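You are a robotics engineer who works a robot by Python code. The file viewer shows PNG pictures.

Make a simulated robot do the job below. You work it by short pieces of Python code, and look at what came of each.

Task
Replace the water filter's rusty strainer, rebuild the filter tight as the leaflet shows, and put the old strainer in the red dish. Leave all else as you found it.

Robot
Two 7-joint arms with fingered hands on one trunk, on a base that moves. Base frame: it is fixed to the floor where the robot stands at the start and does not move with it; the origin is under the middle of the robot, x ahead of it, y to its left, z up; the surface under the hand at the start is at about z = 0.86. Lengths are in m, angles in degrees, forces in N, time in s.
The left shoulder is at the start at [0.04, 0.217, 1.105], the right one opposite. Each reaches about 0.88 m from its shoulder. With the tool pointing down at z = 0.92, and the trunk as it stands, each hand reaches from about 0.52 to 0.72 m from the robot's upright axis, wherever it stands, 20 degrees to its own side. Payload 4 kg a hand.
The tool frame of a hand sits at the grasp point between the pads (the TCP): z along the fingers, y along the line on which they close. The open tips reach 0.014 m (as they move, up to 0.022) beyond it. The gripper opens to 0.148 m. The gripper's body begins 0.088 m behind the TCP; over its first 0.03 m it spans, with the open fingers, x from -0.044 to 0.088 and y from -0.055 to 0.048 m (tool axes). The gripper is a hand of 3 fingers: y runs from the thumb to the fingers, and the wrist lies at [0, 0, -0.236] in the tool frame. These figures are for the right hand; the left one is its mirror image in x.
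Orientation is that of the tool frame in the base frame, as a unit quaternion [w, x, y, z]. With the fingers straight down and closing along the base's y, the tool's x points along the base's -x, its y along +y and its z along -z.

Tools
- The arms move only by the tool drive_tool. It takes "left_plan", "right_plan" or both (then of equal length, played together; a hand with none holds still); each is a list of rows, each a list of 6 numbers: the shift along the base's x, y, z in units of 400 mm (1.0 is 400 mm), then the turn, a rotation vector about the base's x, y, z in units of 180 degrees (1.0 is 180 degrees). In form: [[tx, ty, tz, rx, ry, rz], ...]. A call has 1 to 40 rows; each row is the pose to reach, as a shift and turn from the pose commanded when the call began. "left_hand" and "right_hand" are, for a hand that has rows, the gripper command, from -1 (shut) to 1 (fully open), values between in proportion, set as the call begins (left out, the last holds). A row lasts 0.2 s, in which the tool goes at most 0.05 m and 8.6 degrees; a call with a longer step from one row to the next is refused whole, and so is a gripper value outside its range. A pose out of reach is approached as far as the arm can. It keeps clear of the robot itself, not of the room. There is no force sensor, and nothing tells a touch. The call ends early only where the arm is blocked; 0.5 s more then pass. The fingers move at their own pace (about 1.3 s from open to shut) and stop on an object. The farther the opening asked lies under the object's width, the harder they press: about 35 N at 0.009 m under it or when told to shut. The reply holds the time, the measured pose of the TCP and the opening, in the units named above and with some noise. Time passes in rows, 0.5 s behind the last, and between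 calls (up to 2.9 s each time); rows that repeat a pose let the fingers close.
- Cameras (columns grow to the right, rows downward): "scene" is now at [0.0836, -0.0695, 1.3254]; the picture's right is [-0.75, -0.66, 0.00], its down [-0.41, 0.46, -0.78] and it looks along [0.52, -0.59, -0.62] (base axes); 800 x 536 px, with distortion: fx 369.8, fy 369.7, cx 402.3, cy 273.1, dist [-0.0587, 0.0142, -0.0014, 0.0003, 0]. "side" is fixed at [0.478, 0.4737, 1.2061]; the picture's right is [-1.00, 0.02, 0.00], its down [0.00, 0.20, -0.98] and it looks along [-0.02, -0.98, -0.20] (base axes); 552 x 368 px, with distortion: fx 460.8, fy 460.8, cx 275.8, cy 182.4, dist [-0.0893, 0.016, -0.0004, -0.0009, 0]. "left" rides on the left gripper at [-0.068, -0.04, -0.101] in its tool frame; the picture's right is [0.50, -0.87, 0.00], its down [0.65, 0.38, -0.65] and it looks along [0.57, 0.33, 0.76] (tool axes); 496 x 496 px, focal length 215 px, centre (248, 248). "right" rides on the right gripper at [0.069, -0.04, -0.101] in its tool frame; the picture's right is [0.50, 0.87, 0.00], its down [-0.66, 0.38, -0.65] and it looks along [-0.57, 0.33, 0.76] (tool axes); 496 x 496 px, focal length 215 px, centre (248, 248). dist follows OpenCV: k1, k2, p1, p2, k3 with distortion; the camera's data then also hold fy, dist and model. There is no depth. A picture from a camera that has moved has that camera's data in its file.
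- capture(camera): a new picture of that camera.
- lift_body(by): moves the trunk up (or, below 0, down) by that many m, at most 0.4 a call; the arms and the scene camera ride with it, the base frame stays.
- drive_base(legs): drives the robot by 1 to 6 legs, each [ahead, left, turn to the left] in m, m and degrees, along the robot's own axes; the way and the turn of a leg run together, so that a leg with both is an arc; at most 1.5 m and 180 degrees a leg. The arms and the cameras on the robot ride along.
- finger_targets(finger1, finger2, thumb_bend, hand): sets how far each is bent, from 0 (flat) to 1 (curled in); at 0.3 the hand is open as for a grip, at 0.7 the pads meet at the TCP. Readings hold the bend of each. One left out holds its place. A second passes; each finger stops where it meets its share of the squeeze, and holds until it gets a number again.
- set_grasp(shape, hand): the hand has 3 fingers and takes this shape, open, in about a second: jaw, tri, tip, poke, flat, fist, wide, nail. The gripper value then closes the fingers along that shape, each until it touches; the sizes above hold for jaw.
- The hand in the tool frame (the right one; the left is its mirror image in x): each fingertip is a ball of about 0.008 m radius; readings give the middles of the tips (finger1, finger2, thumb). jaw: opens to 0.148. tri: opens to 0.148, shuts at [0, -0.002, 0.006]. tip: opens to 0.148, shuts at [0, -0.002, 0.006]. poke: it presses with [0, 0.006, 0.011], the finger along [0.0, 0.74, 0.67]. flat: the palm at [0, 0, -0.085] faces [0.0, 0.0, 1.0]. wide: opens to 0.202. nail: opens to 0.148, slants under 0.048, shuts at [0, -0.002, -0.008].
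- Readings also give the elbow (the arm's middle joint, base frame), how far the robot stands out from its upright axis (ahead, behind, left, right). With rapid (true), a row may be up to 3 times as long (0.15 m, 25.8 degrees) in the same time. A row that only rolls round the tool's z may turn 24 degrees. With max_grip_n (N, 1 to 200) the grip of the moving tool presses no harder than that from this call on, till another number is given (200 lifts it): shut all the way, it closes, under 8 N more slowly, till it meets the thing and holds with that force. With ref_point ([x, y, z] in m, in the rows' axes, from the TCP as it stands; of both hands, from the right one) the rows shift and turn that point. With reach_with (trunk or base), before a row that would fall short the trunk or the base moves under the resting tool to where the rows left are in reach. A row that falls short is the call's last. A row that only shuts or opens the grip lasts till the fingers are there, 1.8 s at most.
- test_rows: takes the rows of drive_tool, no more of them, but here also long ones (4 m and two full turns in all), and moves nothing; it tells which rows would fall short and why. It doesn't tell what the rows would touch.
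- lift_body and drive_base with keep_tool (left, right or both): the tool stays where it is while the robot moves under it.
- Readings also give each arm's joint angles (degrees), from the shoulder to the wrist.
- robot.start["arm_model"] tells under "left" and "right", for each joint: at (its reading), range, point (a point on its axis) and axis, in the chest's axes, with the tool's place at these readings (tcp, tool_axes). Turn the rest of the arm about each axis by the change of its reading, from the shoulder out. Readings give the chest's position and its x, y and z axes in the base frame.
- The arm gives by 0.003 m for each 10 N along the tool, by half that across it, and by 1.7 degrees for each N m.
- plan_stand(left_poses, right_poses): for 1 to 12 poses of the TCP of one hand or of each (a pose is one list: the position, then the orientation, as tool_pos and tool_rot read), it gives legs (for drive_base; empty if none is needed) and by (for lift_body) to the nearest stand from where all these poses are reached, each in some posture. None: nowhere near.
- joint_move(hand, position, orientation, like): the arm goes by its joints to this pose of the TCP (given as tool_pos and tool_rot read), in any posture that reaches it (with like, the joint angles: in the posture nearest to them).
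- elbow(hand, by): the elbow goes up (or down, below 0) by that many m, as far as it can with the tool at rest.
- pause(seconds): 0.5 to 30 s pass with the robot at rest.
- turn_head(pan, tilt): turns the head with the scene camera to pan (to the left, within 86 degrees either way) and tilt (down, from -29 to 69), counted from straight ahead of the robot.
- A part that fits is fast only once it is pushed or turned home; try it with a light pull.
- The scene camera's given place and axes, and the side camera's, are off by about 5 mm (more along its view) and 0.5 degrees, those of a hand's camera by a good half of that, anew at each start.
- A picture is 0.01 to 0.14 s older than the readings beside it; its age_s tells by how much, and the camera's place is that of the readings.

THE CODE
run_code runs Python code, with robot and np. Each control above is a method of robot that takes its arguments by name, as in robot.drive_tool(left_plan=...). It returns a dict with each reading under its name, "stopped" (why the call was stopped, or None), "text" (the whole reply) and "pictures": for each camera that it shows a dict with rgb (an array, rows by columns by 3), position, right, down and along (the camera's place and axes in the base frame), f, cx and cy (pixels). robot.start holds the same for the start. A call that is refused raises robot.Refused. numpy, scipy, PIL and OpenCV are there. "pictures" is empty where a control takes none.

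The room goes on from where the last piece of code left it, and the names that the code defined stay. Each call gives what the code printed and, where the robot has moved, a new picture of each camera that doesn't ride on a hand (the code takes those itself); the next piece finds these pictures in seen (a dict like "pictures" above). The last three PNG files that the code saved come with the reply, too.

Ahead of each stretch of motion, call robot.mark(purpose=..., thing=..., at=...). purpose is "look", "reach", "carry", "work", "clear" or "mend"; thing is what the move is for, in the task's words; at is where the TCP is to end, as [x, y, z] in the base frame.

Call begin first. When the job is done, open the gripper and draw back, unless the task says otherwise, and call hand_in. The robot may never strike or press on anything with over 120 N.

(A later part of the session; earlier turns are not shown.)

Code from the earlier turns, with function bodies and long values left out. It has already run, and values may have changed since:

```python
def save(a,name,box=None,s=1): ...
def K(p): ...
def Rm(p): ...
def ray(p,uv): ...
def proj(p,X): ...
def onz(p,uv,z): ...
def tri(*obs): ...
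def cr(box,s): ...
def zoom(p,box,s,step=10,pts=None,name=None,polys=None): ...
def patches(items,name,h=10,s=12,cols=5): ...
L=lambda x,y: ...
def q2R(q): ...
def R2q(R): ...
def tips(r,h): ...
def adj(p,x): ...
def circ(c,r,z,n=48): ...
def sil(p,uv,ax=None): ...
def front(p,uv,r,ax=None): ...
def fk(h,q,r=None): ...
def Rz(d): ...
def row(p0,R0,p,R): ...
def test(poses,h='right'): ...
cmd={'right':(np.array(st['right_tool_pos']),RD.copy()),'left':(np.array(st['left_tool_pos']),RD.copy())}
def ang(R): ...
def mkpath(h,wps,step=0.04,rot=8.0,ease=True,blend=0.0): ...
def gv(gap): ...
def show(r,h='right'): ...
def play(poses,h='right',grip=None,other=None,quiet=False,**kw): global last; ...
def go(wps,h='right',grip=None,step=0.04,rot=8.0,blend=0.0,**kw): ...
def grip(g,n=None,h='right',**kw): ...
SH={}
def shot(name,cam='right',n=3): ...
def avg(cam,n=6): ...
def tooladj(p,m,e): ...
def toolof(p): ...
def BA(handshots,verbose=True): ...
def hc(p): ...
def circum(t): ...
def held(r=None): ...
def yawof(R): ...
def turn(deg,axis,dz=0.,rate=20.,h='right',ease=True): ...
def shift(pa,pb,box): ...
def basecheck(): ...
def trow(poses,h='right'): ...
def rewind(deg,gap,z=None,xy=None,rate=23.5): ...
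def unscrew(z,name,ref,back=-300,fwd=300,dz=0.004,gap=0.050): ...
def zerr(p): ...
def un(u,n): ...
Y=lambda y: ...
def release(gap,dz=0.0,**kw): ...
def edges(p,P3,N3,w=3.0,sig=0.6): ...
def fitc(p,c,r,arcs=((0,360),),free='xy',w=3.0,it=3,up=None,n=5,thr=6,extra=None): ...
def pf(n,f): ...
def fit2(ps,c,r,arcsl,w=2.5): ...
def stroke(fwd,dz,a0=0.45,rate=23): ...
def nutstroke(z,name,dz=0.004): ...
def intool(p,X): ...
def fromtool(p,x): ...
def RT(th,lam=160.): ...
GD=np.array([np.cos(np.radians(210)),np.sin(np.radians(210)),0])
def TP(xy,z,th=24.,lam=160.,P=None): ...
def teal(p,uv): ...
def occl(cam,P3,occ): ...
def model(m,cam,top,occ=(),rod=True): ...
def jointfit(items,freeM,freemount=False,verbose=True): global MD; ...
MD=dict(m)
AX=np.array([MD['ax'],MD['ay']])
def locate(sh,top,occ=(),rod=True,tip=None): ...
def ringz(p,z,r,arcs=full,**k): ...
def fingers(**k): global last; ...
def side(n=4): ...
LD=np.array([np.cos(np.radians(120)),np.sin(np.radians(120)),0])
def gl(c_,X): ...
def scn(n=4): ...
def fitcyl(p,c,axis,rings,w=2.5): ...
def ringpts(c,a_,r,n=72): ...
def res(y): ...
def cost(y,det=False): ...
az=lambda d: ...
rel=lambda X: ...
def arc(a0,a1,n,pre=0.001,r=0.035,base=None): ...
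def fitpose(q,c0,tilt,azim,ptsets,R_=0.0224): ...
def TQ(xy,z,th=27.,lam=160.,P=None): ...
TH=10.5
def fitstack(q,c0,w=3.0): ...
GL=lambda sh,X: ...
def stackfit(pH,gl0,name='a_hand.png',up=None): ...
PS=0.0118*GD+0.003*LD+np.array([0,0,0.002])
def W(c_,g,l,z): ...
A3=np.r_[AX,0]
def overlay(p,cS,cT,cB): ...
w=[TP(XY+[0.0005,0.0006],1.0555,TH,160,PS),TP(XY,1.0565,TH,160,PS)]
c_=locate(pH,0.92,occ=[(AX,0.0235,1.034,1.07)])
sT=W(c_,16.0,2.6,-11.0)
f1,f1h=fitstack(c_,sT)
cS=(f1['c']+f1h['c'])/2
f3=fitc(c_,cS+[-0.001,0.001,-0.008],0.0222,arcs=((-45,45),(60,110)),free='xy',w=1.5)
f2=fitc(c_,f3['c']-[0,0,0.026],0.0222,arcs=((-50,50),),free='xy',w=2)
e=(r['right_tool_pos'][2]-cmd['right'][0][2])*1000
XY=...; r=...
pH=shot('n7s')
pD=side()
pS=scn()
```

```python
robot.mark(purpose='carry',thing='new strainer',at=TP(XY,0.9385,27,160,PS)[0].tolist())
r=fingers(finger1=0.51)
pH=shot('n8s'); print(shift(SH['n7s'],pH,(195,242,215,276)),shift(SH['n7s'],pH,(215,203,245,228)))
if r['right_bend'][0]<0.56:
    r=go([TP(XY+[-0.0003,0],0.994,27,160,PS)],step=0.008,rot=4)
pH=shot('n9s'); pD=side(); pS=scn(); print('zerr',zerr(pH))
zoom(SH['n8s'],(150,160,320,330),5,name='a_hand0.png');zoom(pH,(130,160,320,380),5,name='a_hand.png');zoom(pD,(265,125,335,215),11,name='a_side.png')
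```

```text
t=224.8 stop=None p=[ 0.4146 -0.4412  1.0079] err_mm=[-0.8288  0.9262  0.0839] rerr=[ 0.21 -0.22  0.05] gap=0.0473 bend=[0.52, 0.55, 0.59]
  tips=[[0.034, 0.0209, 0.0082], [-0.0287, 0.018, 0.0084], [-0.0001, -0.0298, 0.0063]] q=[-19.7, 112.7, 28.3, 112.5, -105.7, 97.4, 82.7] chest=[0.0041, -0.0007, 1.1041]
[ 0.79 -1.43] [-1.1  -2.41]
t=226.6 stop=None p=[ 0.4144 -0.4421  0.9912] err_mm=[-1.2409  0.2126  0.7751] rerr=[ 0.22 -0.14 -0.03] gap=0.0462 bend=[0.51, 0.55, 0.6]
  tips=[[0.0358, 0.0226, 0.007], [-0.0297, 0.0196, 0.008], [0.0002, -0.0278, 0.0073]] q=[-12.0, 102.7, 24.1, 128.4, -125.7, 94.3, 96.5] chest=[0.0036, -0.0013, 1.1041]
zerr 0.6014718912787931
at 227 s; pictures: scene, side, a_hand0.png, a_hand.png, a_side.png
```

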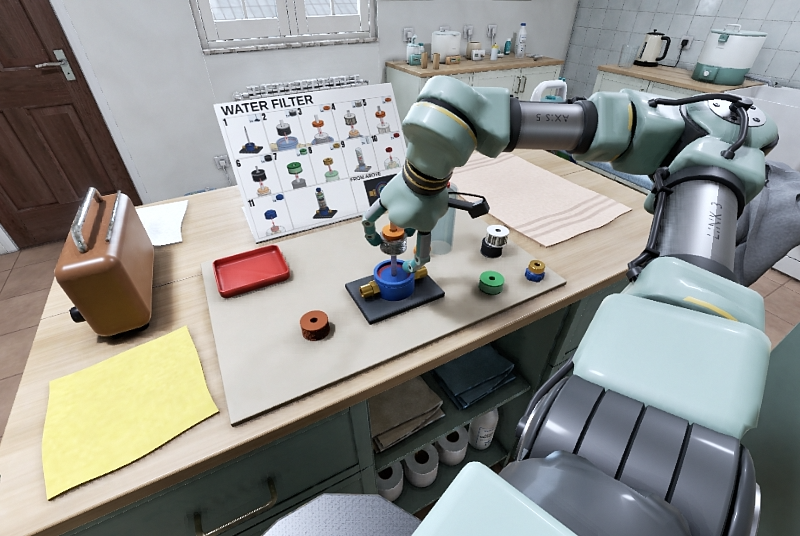

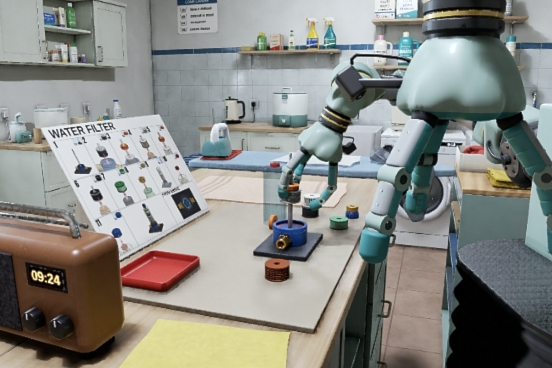

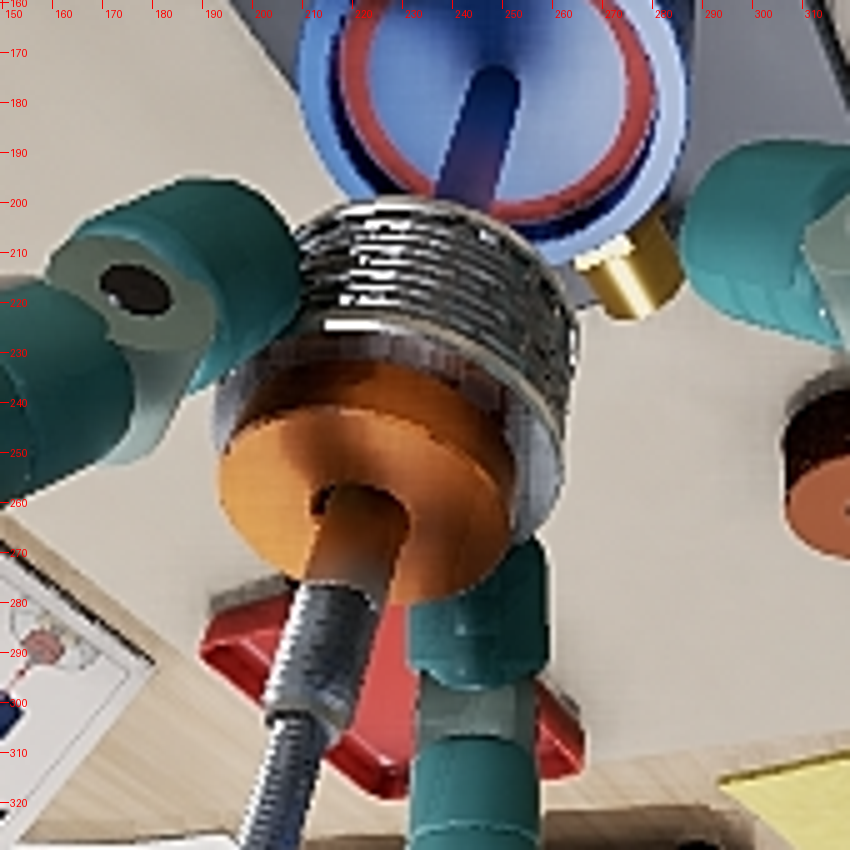

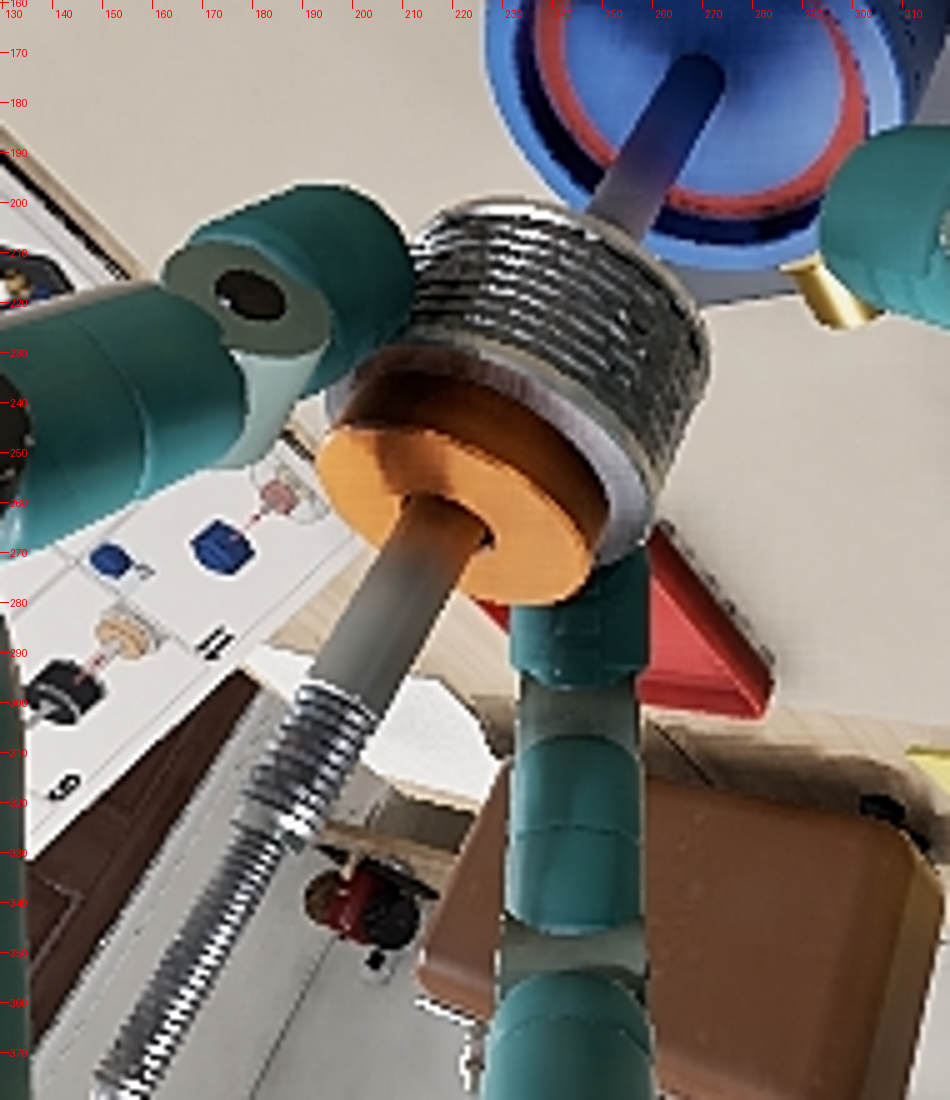

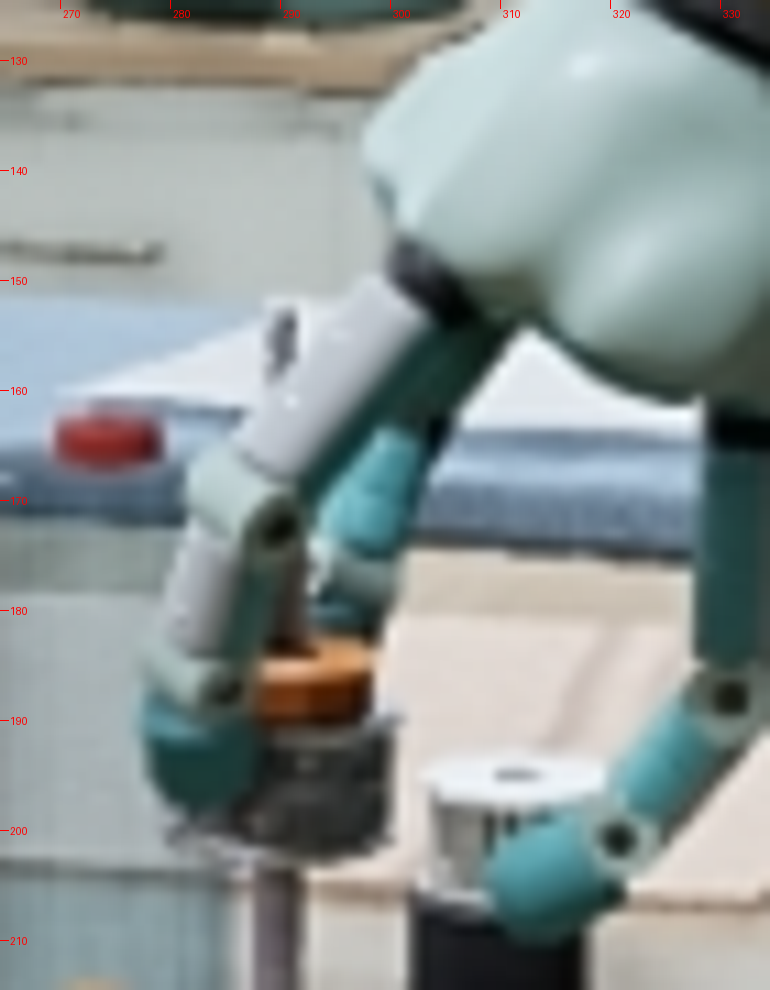

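```python
XY2=XY+[-0.0006,0]
r=go([TP(XY2,0.948,27,160,PS)+(0.012,),TP(XY2,0.9378,27,160,PS)+(0.005,)])
pH=shot('n10s'); pD=side(); pS=scn(); print('zerr',zerr(pH))
print(shift(SH['n9s'],pH,(195,246,215,276)))
zoom(pH,(150,140,320,330),5,name='a_hand.png');zoom(pD,(265,155,335,255),10,name='a_side.png'); zoom(SH['o3'],(150,140,320,330),5,name='a_hand0.png')
```

```text
t=228.5 stop=None p=[ 0.4151 -0.4417  0.9345] err_mm=[-0.2409  0.6126  0.2751] rerr=[ 0.33 -0.13 -0.01] gap=0.046 bend=[0.51, 0.55, 0.6]
  tips=[[0.0358, 0.0226, 0.007], [-0.0297, 0.0196, 0.008], [0.0002, -0.0278, 0.0073]] q=[-17.9, 99.3, 20.6, 130.9, -132.8, 88.8, 102.0] chest=[0.0038, -0.0011, 1.1041]
zerr 1.0977133481933077
[0.71 0.73]
at 228 s; pictures: scene, side, a_hand.png, a_side.png, a_hand0.png
```

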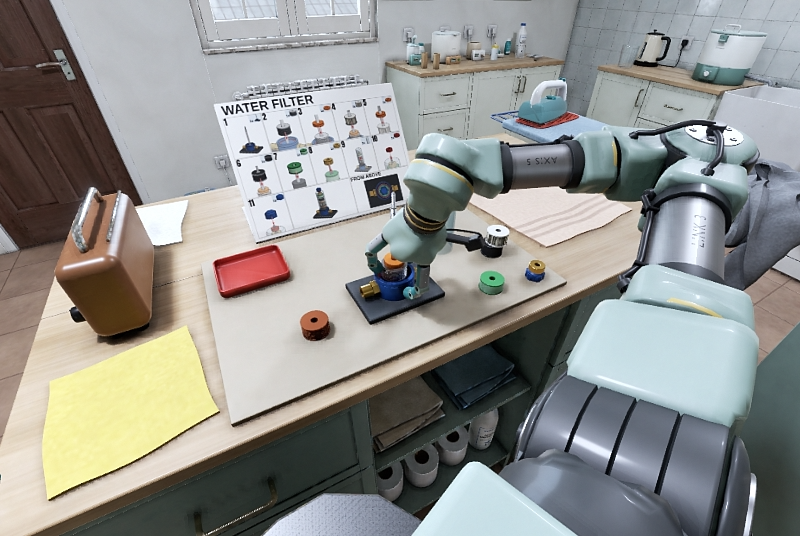

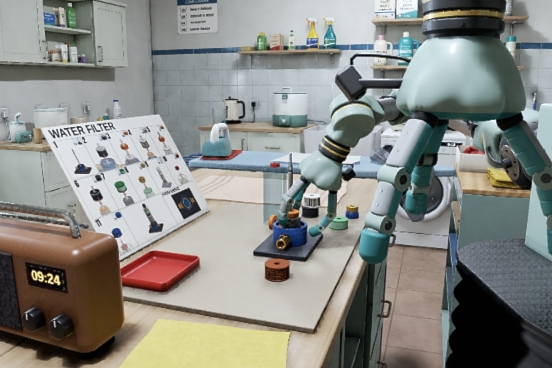

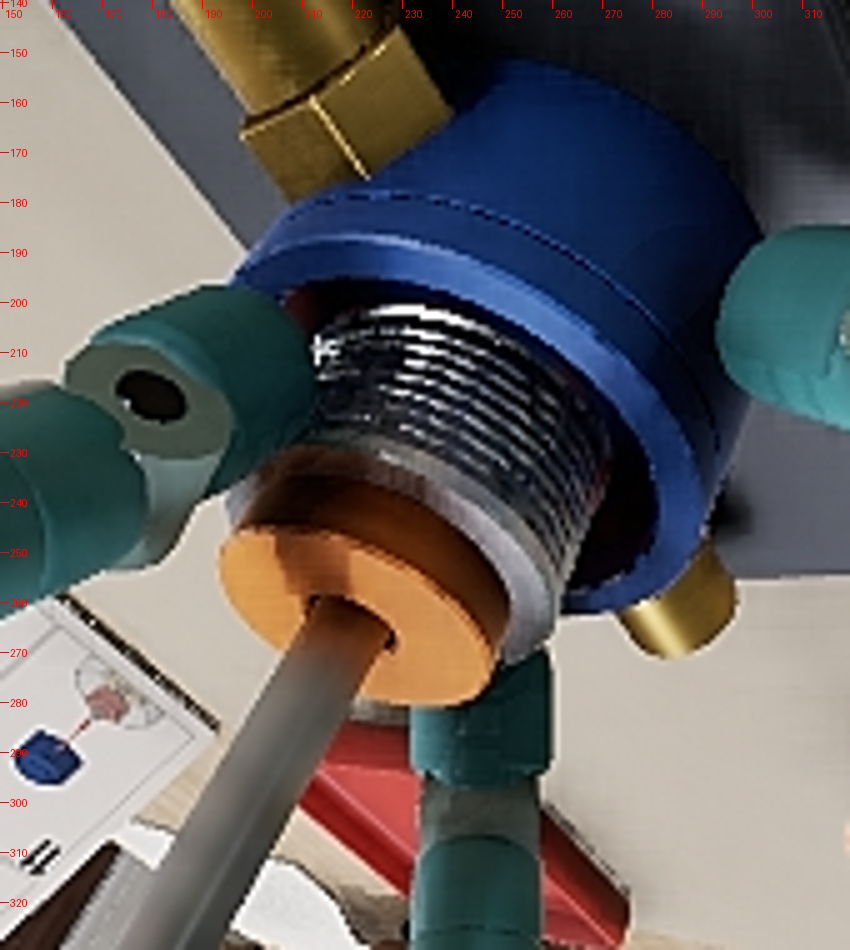

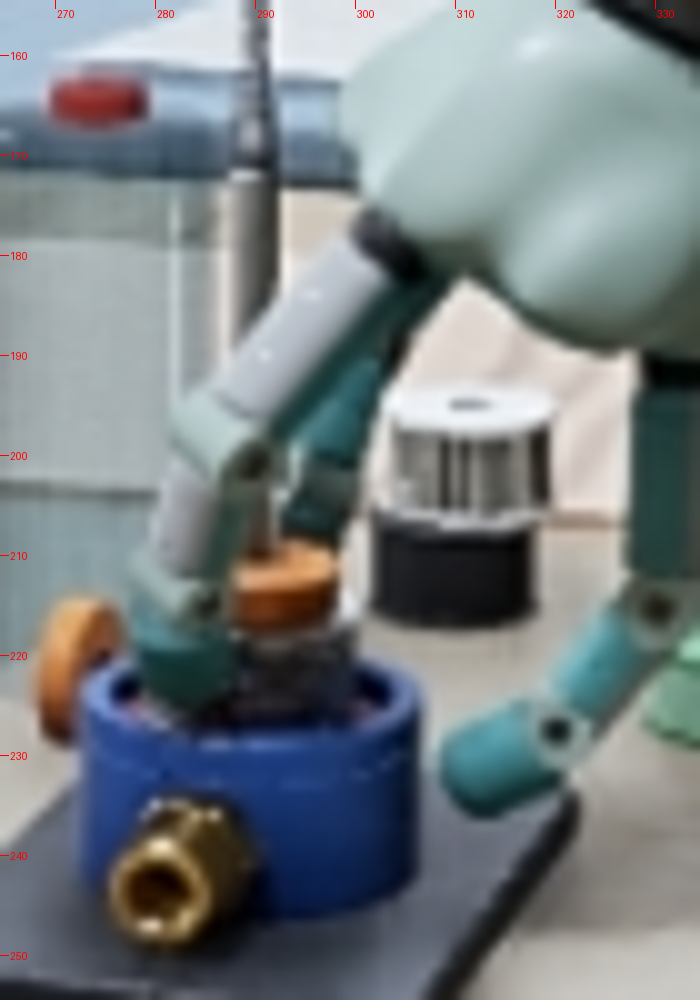

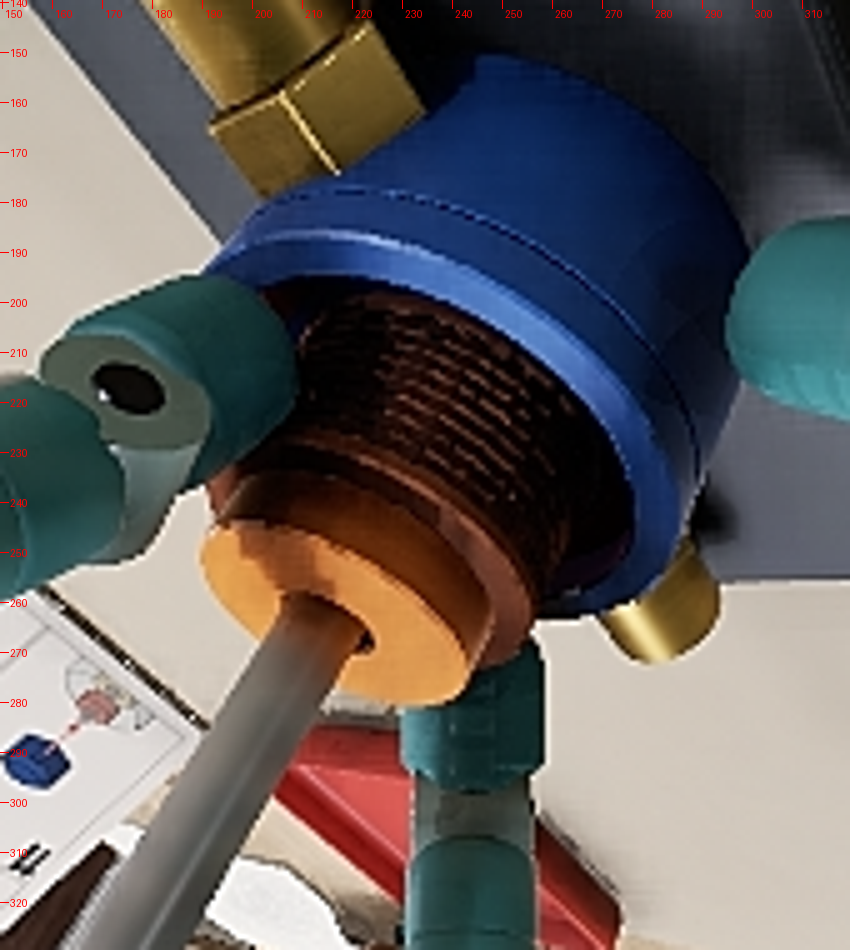

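```python
robot.mark(purpose='clear',thing='new strainer',at=cmd['right'][0].tolist())
r=fingers(finger2=0.50,thumb_bend=0.53)
pH=shot('n11s'); print('seal px shift on release',shift(SH['n10s'],pH,(200,246,215,276)),'cup',shift(SH['n10s'],pH,(215,170,260,195)))
pS,pD=scn(),side()
fp=fitc(pS,(0.354,-0.679,0.9275),0.0227,arcs=((0,360),),free='xy',w=2.5); print(fp['c'],fp['med'])
fd=fitc(pD,fp['c'],0.0227,arcs=((0,360),),free='xz',w=1.5); print(fd['c'],fd['med'])
zoom(pS,(405,215,555,305),7,name='a_scene.png',polys=[(fp['poly'],(255,0,0))]); zoom(pD,(295,185,330,225),20,name='a_side.png',polys=[(proj(pD,circ(fp['c'],0.0227,0.9275)),(255,0,0))])
save(SH['p10']['rgb'],'a_p10.png',s=2)
for k_ in ('p9','p10'):
    p_,R_=SH[k_]['cmd']; print(p_,R_.round(2))
```

```text
t=229.4 stop=None p=[ 0.4136 -0.4424  0.9345] err_mm=[-1.7409 -0.0874  0.2751] rerr=[ 0.33 -0.13 -0.01] gap=0.0574 bend=[0.51, 0.5, 0.52]
  tips=[[0.0359, 0.0223, 0.0057], [-0.0378, 0.0227, 0.006], [0.0, -0.0403, 0.006]] q=[-17.8, 99.3, 20.6, 130.9, -132.8, 88.9, 102.0] chest=[0.0035, -0.001, 1.1041]
seal px shift on release [ 0.42 -1.72] cup [-1.36  1.2 ]
[ 0.359  -0.6804  0.9275] 0.15700904787790684
[ 0.3615 -0.6804  0.9262] 0.4204729132104602
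[ 0.3443 -0.6888  0.9107] [[-0.63 -0.67  0.39]
 [-0.69  0.72  0.11]
 [-0.35 -0.2  -0.91]]
[ 0.3443 -0.6888  0.9112] [[-0.63 -0.67  0.39]
 [-0.69  0.72  0.11]
 [-0.35 -0.2  -0.91]]
at 229 s; pictures: scene, side, a_scene.png, a_side.png, a_p10.png
```

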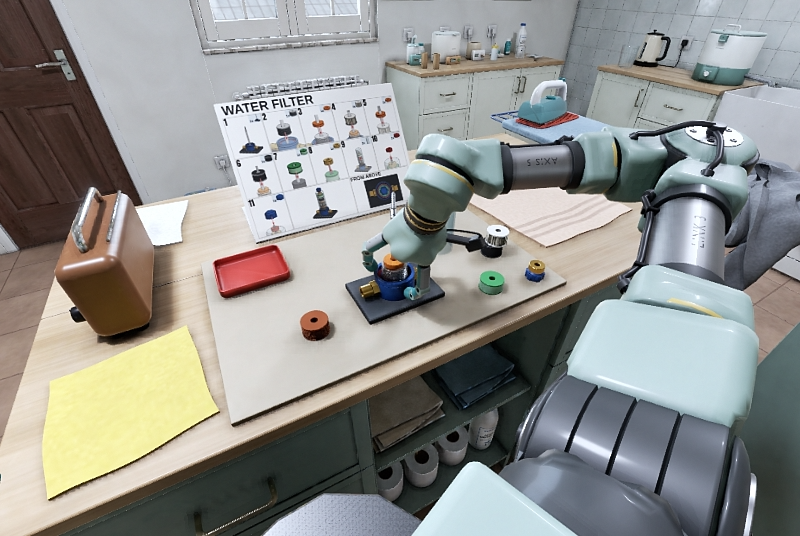

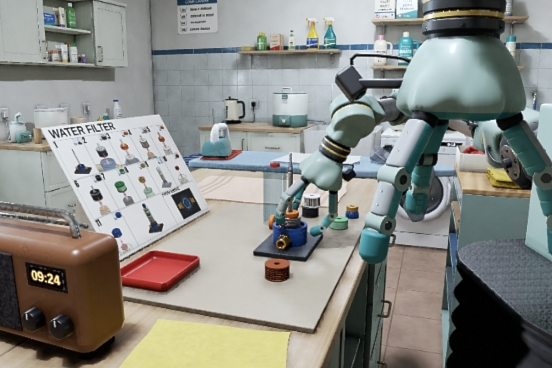

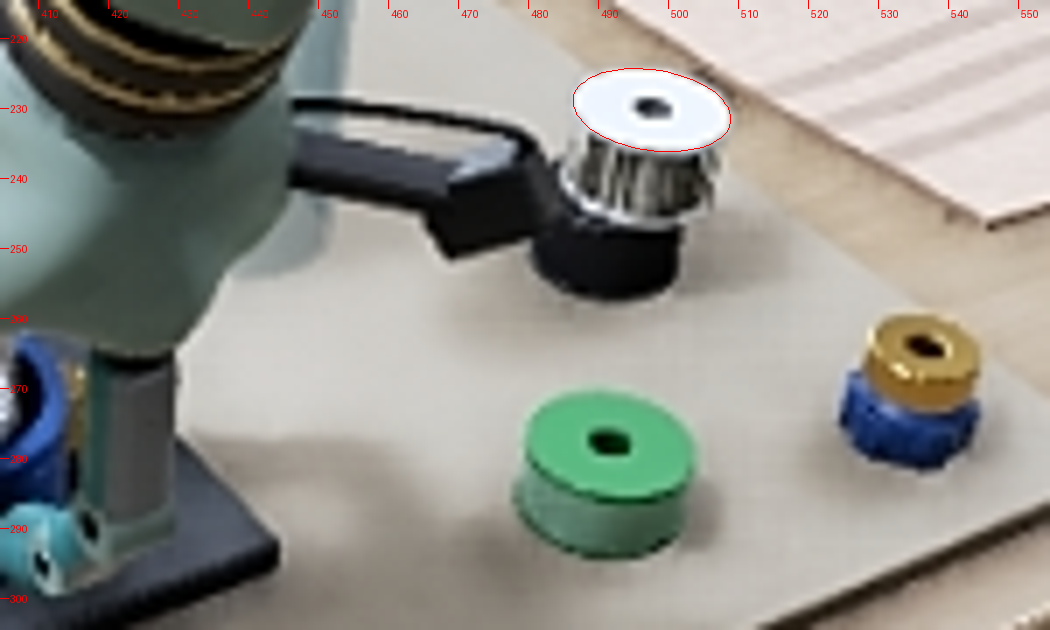

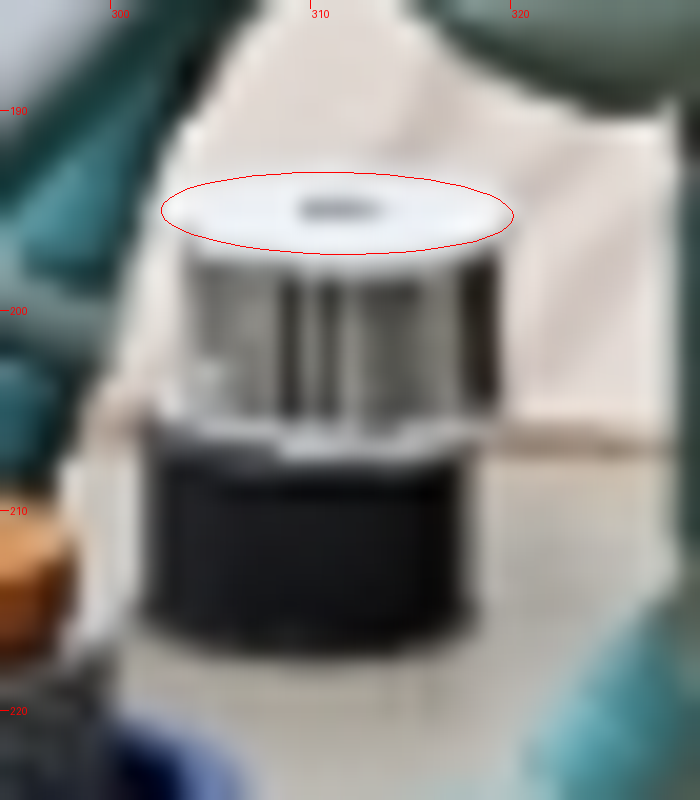

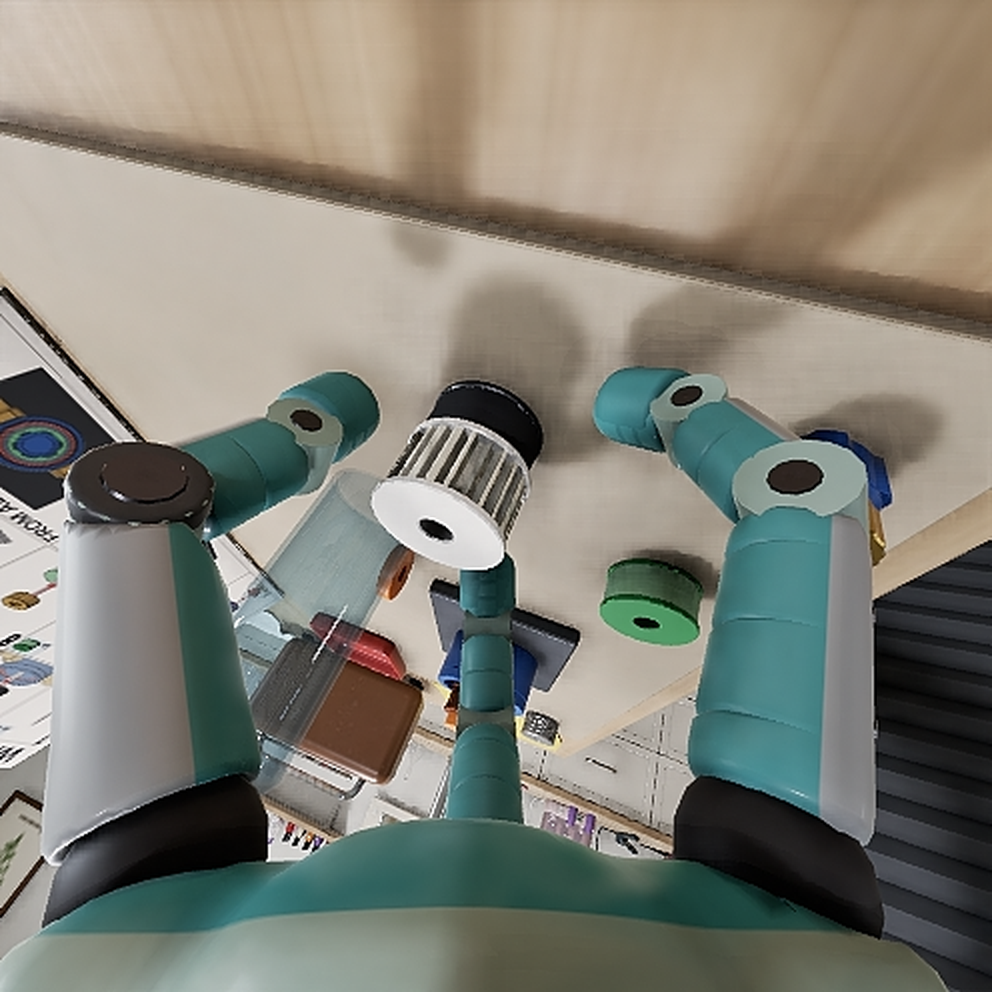

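```python
PL=np.array([0.3590,-0.6815]); PG=0.0135*GD+0.002*LD+np.array([0,0,0.002])
up=TP(XY2,0.972,27,160,PS); out=TP(XY2+az(160)[:2]*0.055,0.985,27,160,PS)
mid=TP((0.358,-0.56),0.98,19,160,PG); hov=TP(PL,0.952,TH,160,PG)
ps=mkpath('right',[up+(0.015,),out+(0.025,),mid,hov],step=0.035,blend=0.7)
print(len(ps),trow(ps+[TP(PL,0.92,TH,160,PG)])[:200])
robot.mark(purpose='reach',thing='pleated cartridge',at=TP(PL,0.9205,TH,160,PG)[0].tolist())
r=play(ps)
pH=shot('q1'); q=hc(pH); pS,pD=scn(),side()
f=fitc(q,np.r_[PL,0.9275],0.0227,free='xy',w=6); f=fitc(q,f['c'],0.0227,free='xyz',w=2); print(f['c'],f['med'],GL(pH,f['c']))
fh=fitc(q,f['c'],0.006,free='xy',w=2,n=10); print(fh['c'])
zoom(q,(170,130,320,270),6,name='a_hand.png',polys=[(f['poly'],(255,0,0)),(fh['poly'],(255,0,0)),(proj(q,circ(f['c'],0.0227,f['c'][2]-0.028)),(0,255,0))])
pl=[(proj(pS,circ(AX,0.0222,0.9435)),(255,255,0)),(proj(pS,circ(AX,0.0178,0.9515)),(0,255,0))]
zoom(pS,(365,235,430,305),13,name='a_scene.png',polys=pl)
zoom(pD,(262,195,322,255),15,name='a_side.png',polys=[(proj(pD,circ(AX,0.0222,0.9435)),(255,255,0)),(proj(pD,circ(AX,0.0178,0.9515)),(0,255,0))])
```

```text
14 every row is in reach
right fingertips at the last pose, as now bent (base frame): [[0.307, -0.664, 0.906], [0.378, -0.65, 0.918], [0.352, -0.718, 0.917]]
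t=232.7 stop=None p=[ 0.3434 -0.6801  0.9516] err_mm=[-2.1    -1.3852  0.0937] rerr=[ 0.08 -0.01 -0.08] gap=0.0571 bend=[0.51, 0.5, 0.52]
  tips=[[0.0366, 0.0219, 0.0063], [-0.0378, 0.0227, 0.006], [0.0, -0.0403, 0.006]] q=[-24.6, 84.5, 48.0, 83.6, -145.2, 127.6, 22.7] chest=[0.0035, -0.003, 1.1037]
[ 0.3576 -0.6792  0.9279] 0.2259749818086826 [ 8.1  3.3 27.6]
[ 0.3581 -0.6789  0.9279]
at 233 s; pictures: scene, side, a_hand.png, a_scene.png, a_side.png
```

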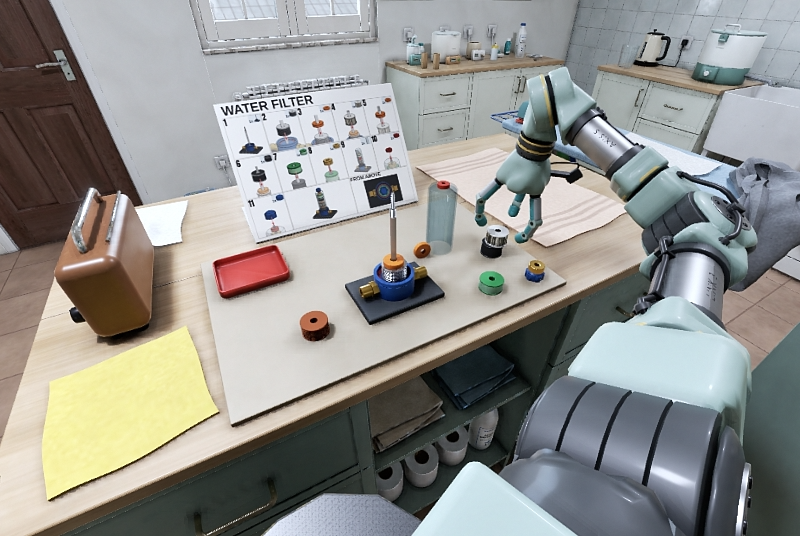

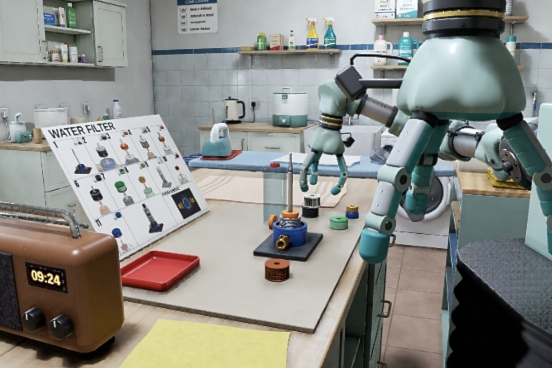

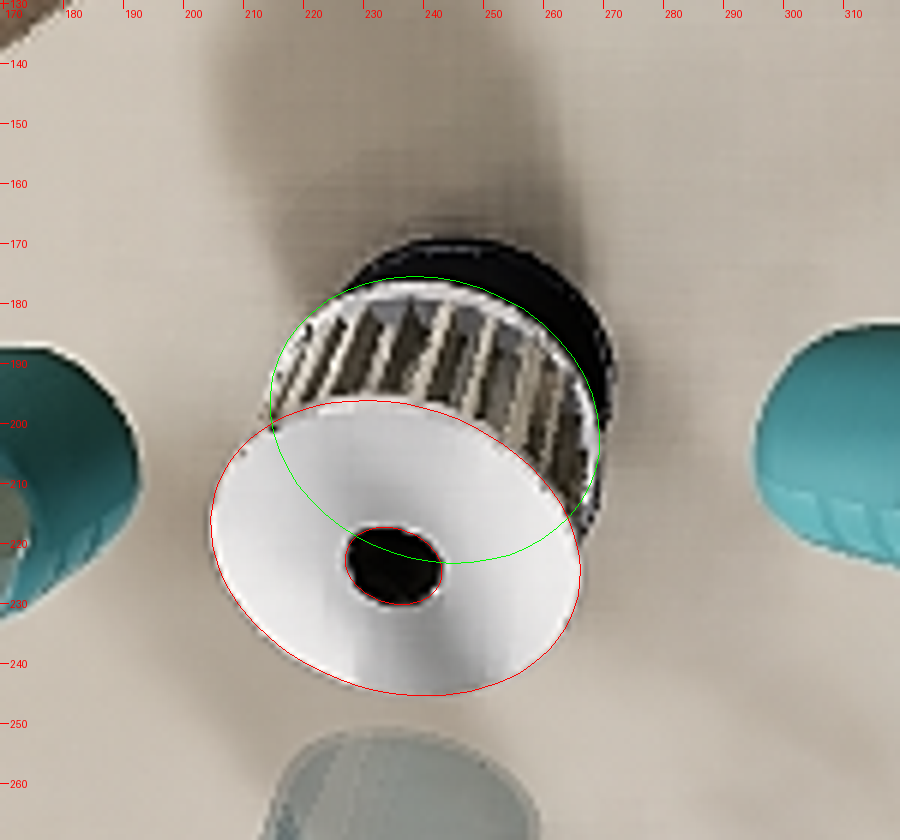

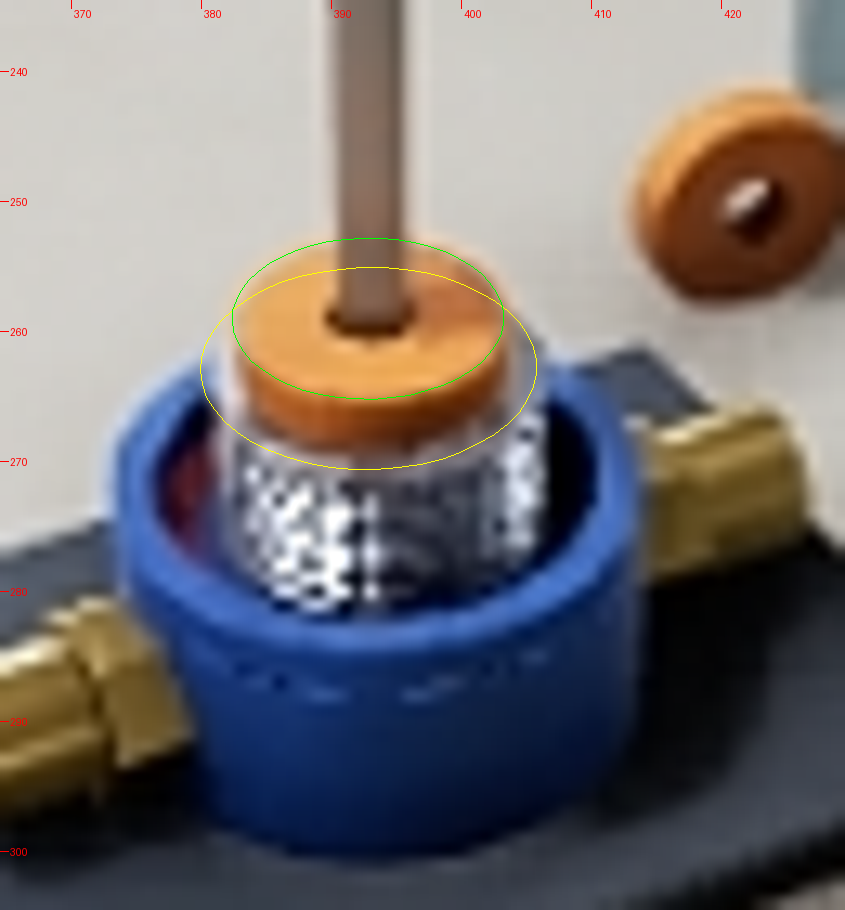

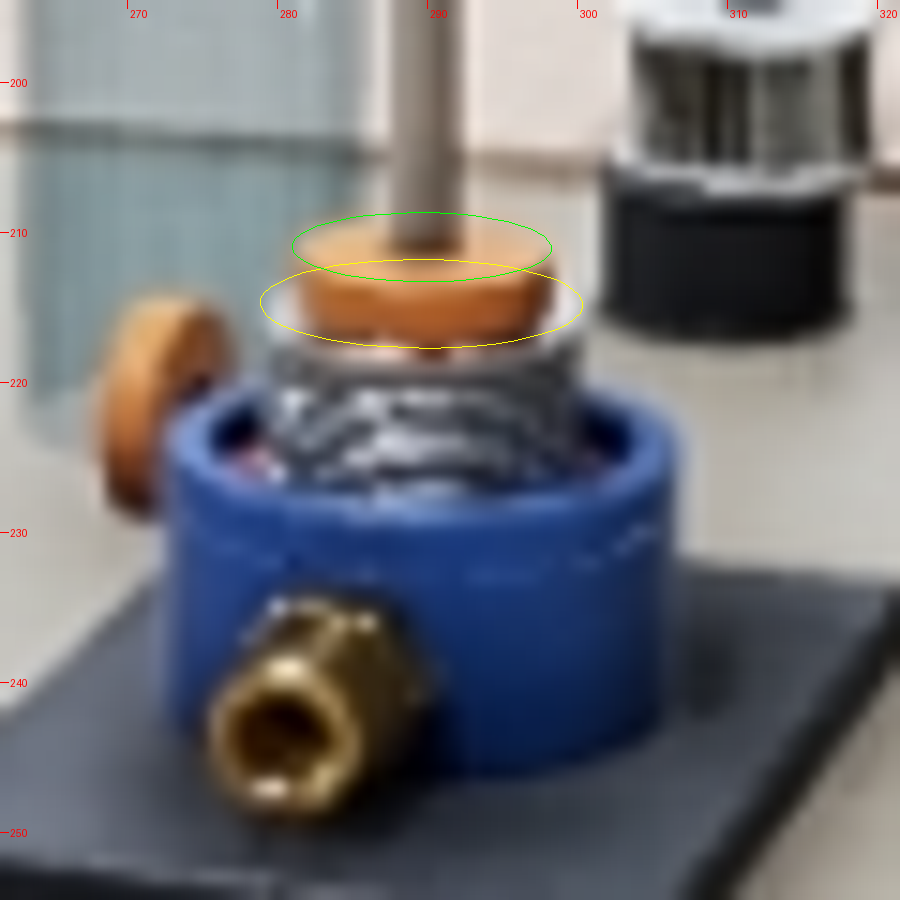

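```python
def T3(g,l,z): return (g*GD+l*LD+np.array([0,0,z]))/1000
p_,R_=cmd['right']
top=p_+R_@(T3(8.1,3.3,27.6)+0.5*(intool(pH,fh['c'])-intool(pH,f['c'])))
p1=top-R_@T3(14.3,2.0,-7.5); print(top,p1)
robot.mark(purpose='reach',thing='pleated cartridge',at=p1.tolist())
r=go([(p1,R_)],step=0.015)
pH=shot('q2'); q=hc(pH)
def topfit(q,c0,R=0.0227,w=3,free='xy',arcs=((0,360),)):
    f=fitc(q,c0,R,arcs=arcs,free=free,w=w); fh=fitc(q,f['c'],0.006,free='xy',w=2,n=10); return f,fh
f,fh=topfit(q,fromtool(pH,T3(14.3,2,-7.5)),free='xyz',w=4); print(GL(pH,f['c']),GL(pH,fh['c']),f['med'])
zoom(q,(160,170,310,300),6,name='a_hand.png',polys=[(f['poly'],(255,0,0)),(fh['poly'],(255,0,0)),(proj(q,circ(f['c'],0.0227,f['c'][2]-0.028)),(0,255,0))])
```

```text
[ 0.3591 -0.6799  0.9258] [ 0.3465 -0.6774  0.9159]
t=233.9 stop=None p=[ 0.3452 -0.6759  0.9165] err_mm=[-1.2714  1.5257  0.6361] rerr=[-0.02 -0.02 -0.21] gap=0.0571 bend=[0.51, 0.5, 0.52]
  tips=[[0.0366, 0.0219, 0.0063], [-0.0378, 0.0227, 0.006], [0.0, -0.0403, 0.006]] q=[-24.2, 81.6, 44.0, 85.6, -143.2, 121.5, 27.1] chest=[0.0034, -0.0031, 1.1037]
[15.7  2.  -8.5] [15.8  2.  -8.5] 0.1751066699912976
at 234 s; pictures: scene, side, a_hand.png
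```

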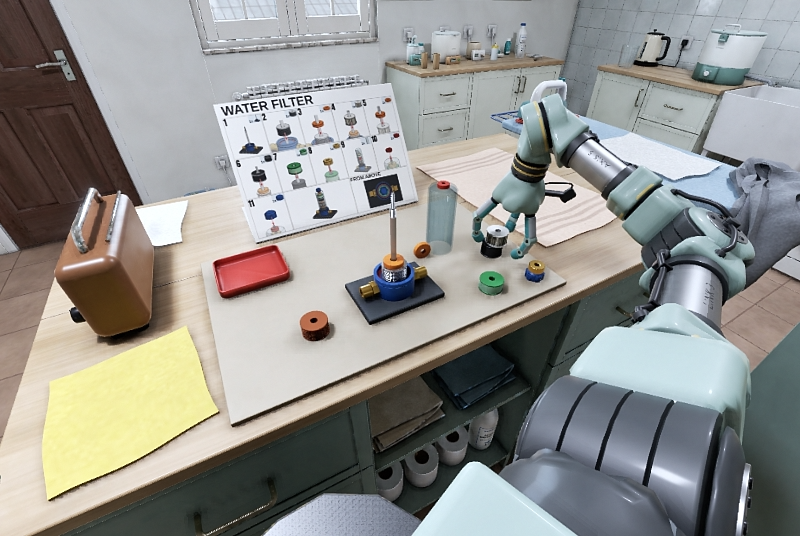

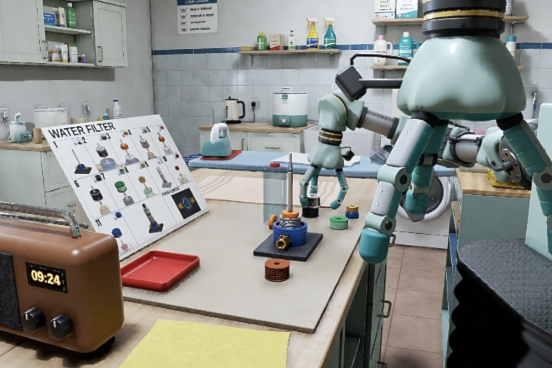

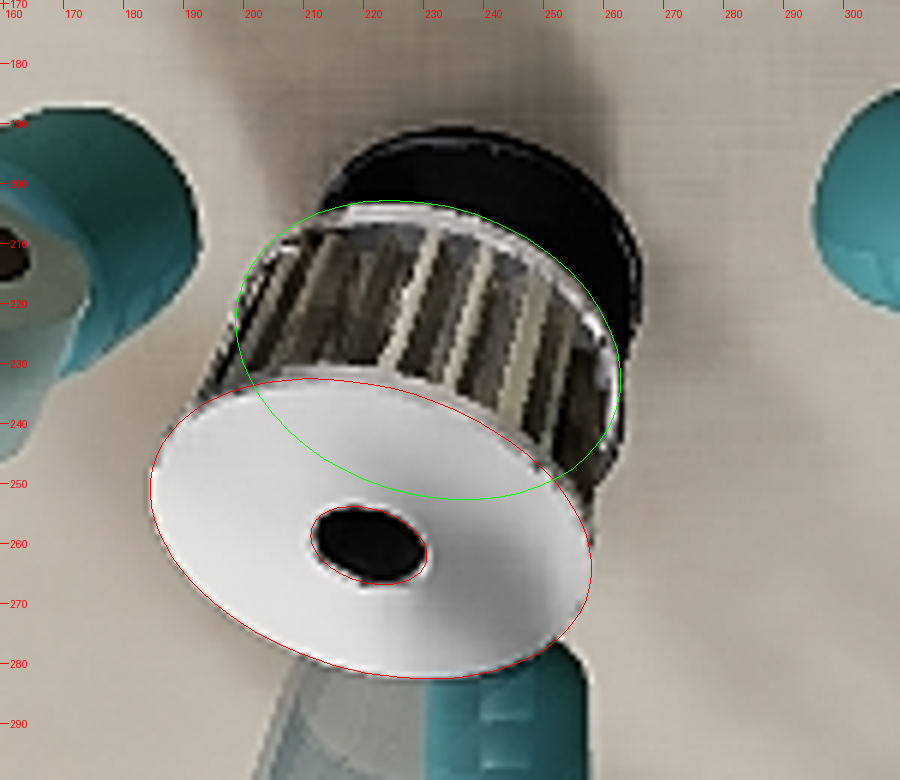

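```python
r=fingers(finger1=0.605,finger2=0.515,thumb_bend=0.545)
r=fingers(finger1=0.72,finger2=0.625,thumb_bend=0.585)
pH=shot('q3'); q=hc(pH)
f,fh=topfit(q,fromtool(pH,T3(15.7,2,-8.5)),w=3); print(GL(pH,f['c']),GL(pH,fh['c']),f['med'])
zoom(q,(160,170,310,300),6,name='a_hand0.png',polys=[(f['poly'],(255,0,0)),(fh['poly'],(255,0,0)),(proj(q,circ(f['c'],0.0227,f['c'][2]-0.028)),(0,255,0))])
if r['right_bend'][0]>0.62 and r['right_bend'][0]<0.68:
    p_,R_=cmd['right']
    robot.mark(purpose='carry',thing='pleated cartridge',at=TP(XY,1.10,TH,160,PS)[0].tolist())
    r=go([(p_+[0,0,0.004],R_,0.005),(p_+[0,0,0.018],R_,0.012)])
    pH=shot('q4'); q=hc(pH)
    f,fh=topfit(q,fromtool(pH,T3(15.7,2,-8.5)),w=3); print(GL(pH,f['c']),GL(pH,fh['c']),f['med'])
    zoom(q,(160,170,310,300),6,name='a_hand.png',polys=[(f['poly'],(255,0,0)),(fh['poly'],(255,0,0)),(proj(q,circ(f['c'],0.0227,f['c'][2]-0.028)),(0,255,0))])
    zoom(side(),(290,170,340,225),16,name='a_side.png')
```

```text
t=234.9 stop=None p=[ 0.3453 -0.676   0.9167] err_mm=[-1.1714  1.4257  0.8361] rerr=[-0.01 -0.13 -0.2 ] gap=0.0412 bend=[0.6, 0.51, 0.54]
  tips=[[0.0235, 0.0142, 0.0058], [-0.0385, 0.0222, 0.0061], [-0.0003, -0.0377, 0.006]] q=[-24.2, 81.6, 44.0, 85.5, -143.2, 121.5, 27.1] chest=[0.0034, -0.003, 1.1037]
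t=236.2 stop=None p=[ 0.3448 -0.6771  0.9163] err_mm=[-1.6714  0.3257  0.4361] rerr=[-0.04 -0.01  0.02] gap=0.0257 bend=[0.66, 0.56, 0.59]
  tips=[[0.013, 0.0081, 0.007], [-0.0294, 0.0164, 0.0079], [-0.0003, -0.0297, 0.0068]] q=[-24.2, 81.6, 44.0, 85.5, -143.2, 121.5, 27.1] chest=[0.0032, -0.0029, 1.1037]
[15.   0.8 -8.6] [15.1  0.7 -8.6] 0.22952754813723003
t=237.6 stop=None p=[ 0.3446 -0.6775  0.9341] err_mm=[-1.8714 -0.0743  0.2361] rerr=[ 0.08 -0.01 -0.08] gap=0.0257 bend=[0.65, 0.55, 0.59]
  tips=[[0.0138, 0.0079, 0.0075], [-0.0294, 0.0164, 0.0079], [-0.0003, -0.0297, 0.0068]] q=[-24.3, 83.0, 46.0, 84.8, -144.2, 124.5, 25.2] chest=[0.0035, -0.0031, 1.1037]
[14.5  1.1 -8.7] [14.6  1.2 -8.7] 0.25993761523131403
at 238 s; pictures: scene, side, a_hand0.png, a_hand.png, a_side.png
```

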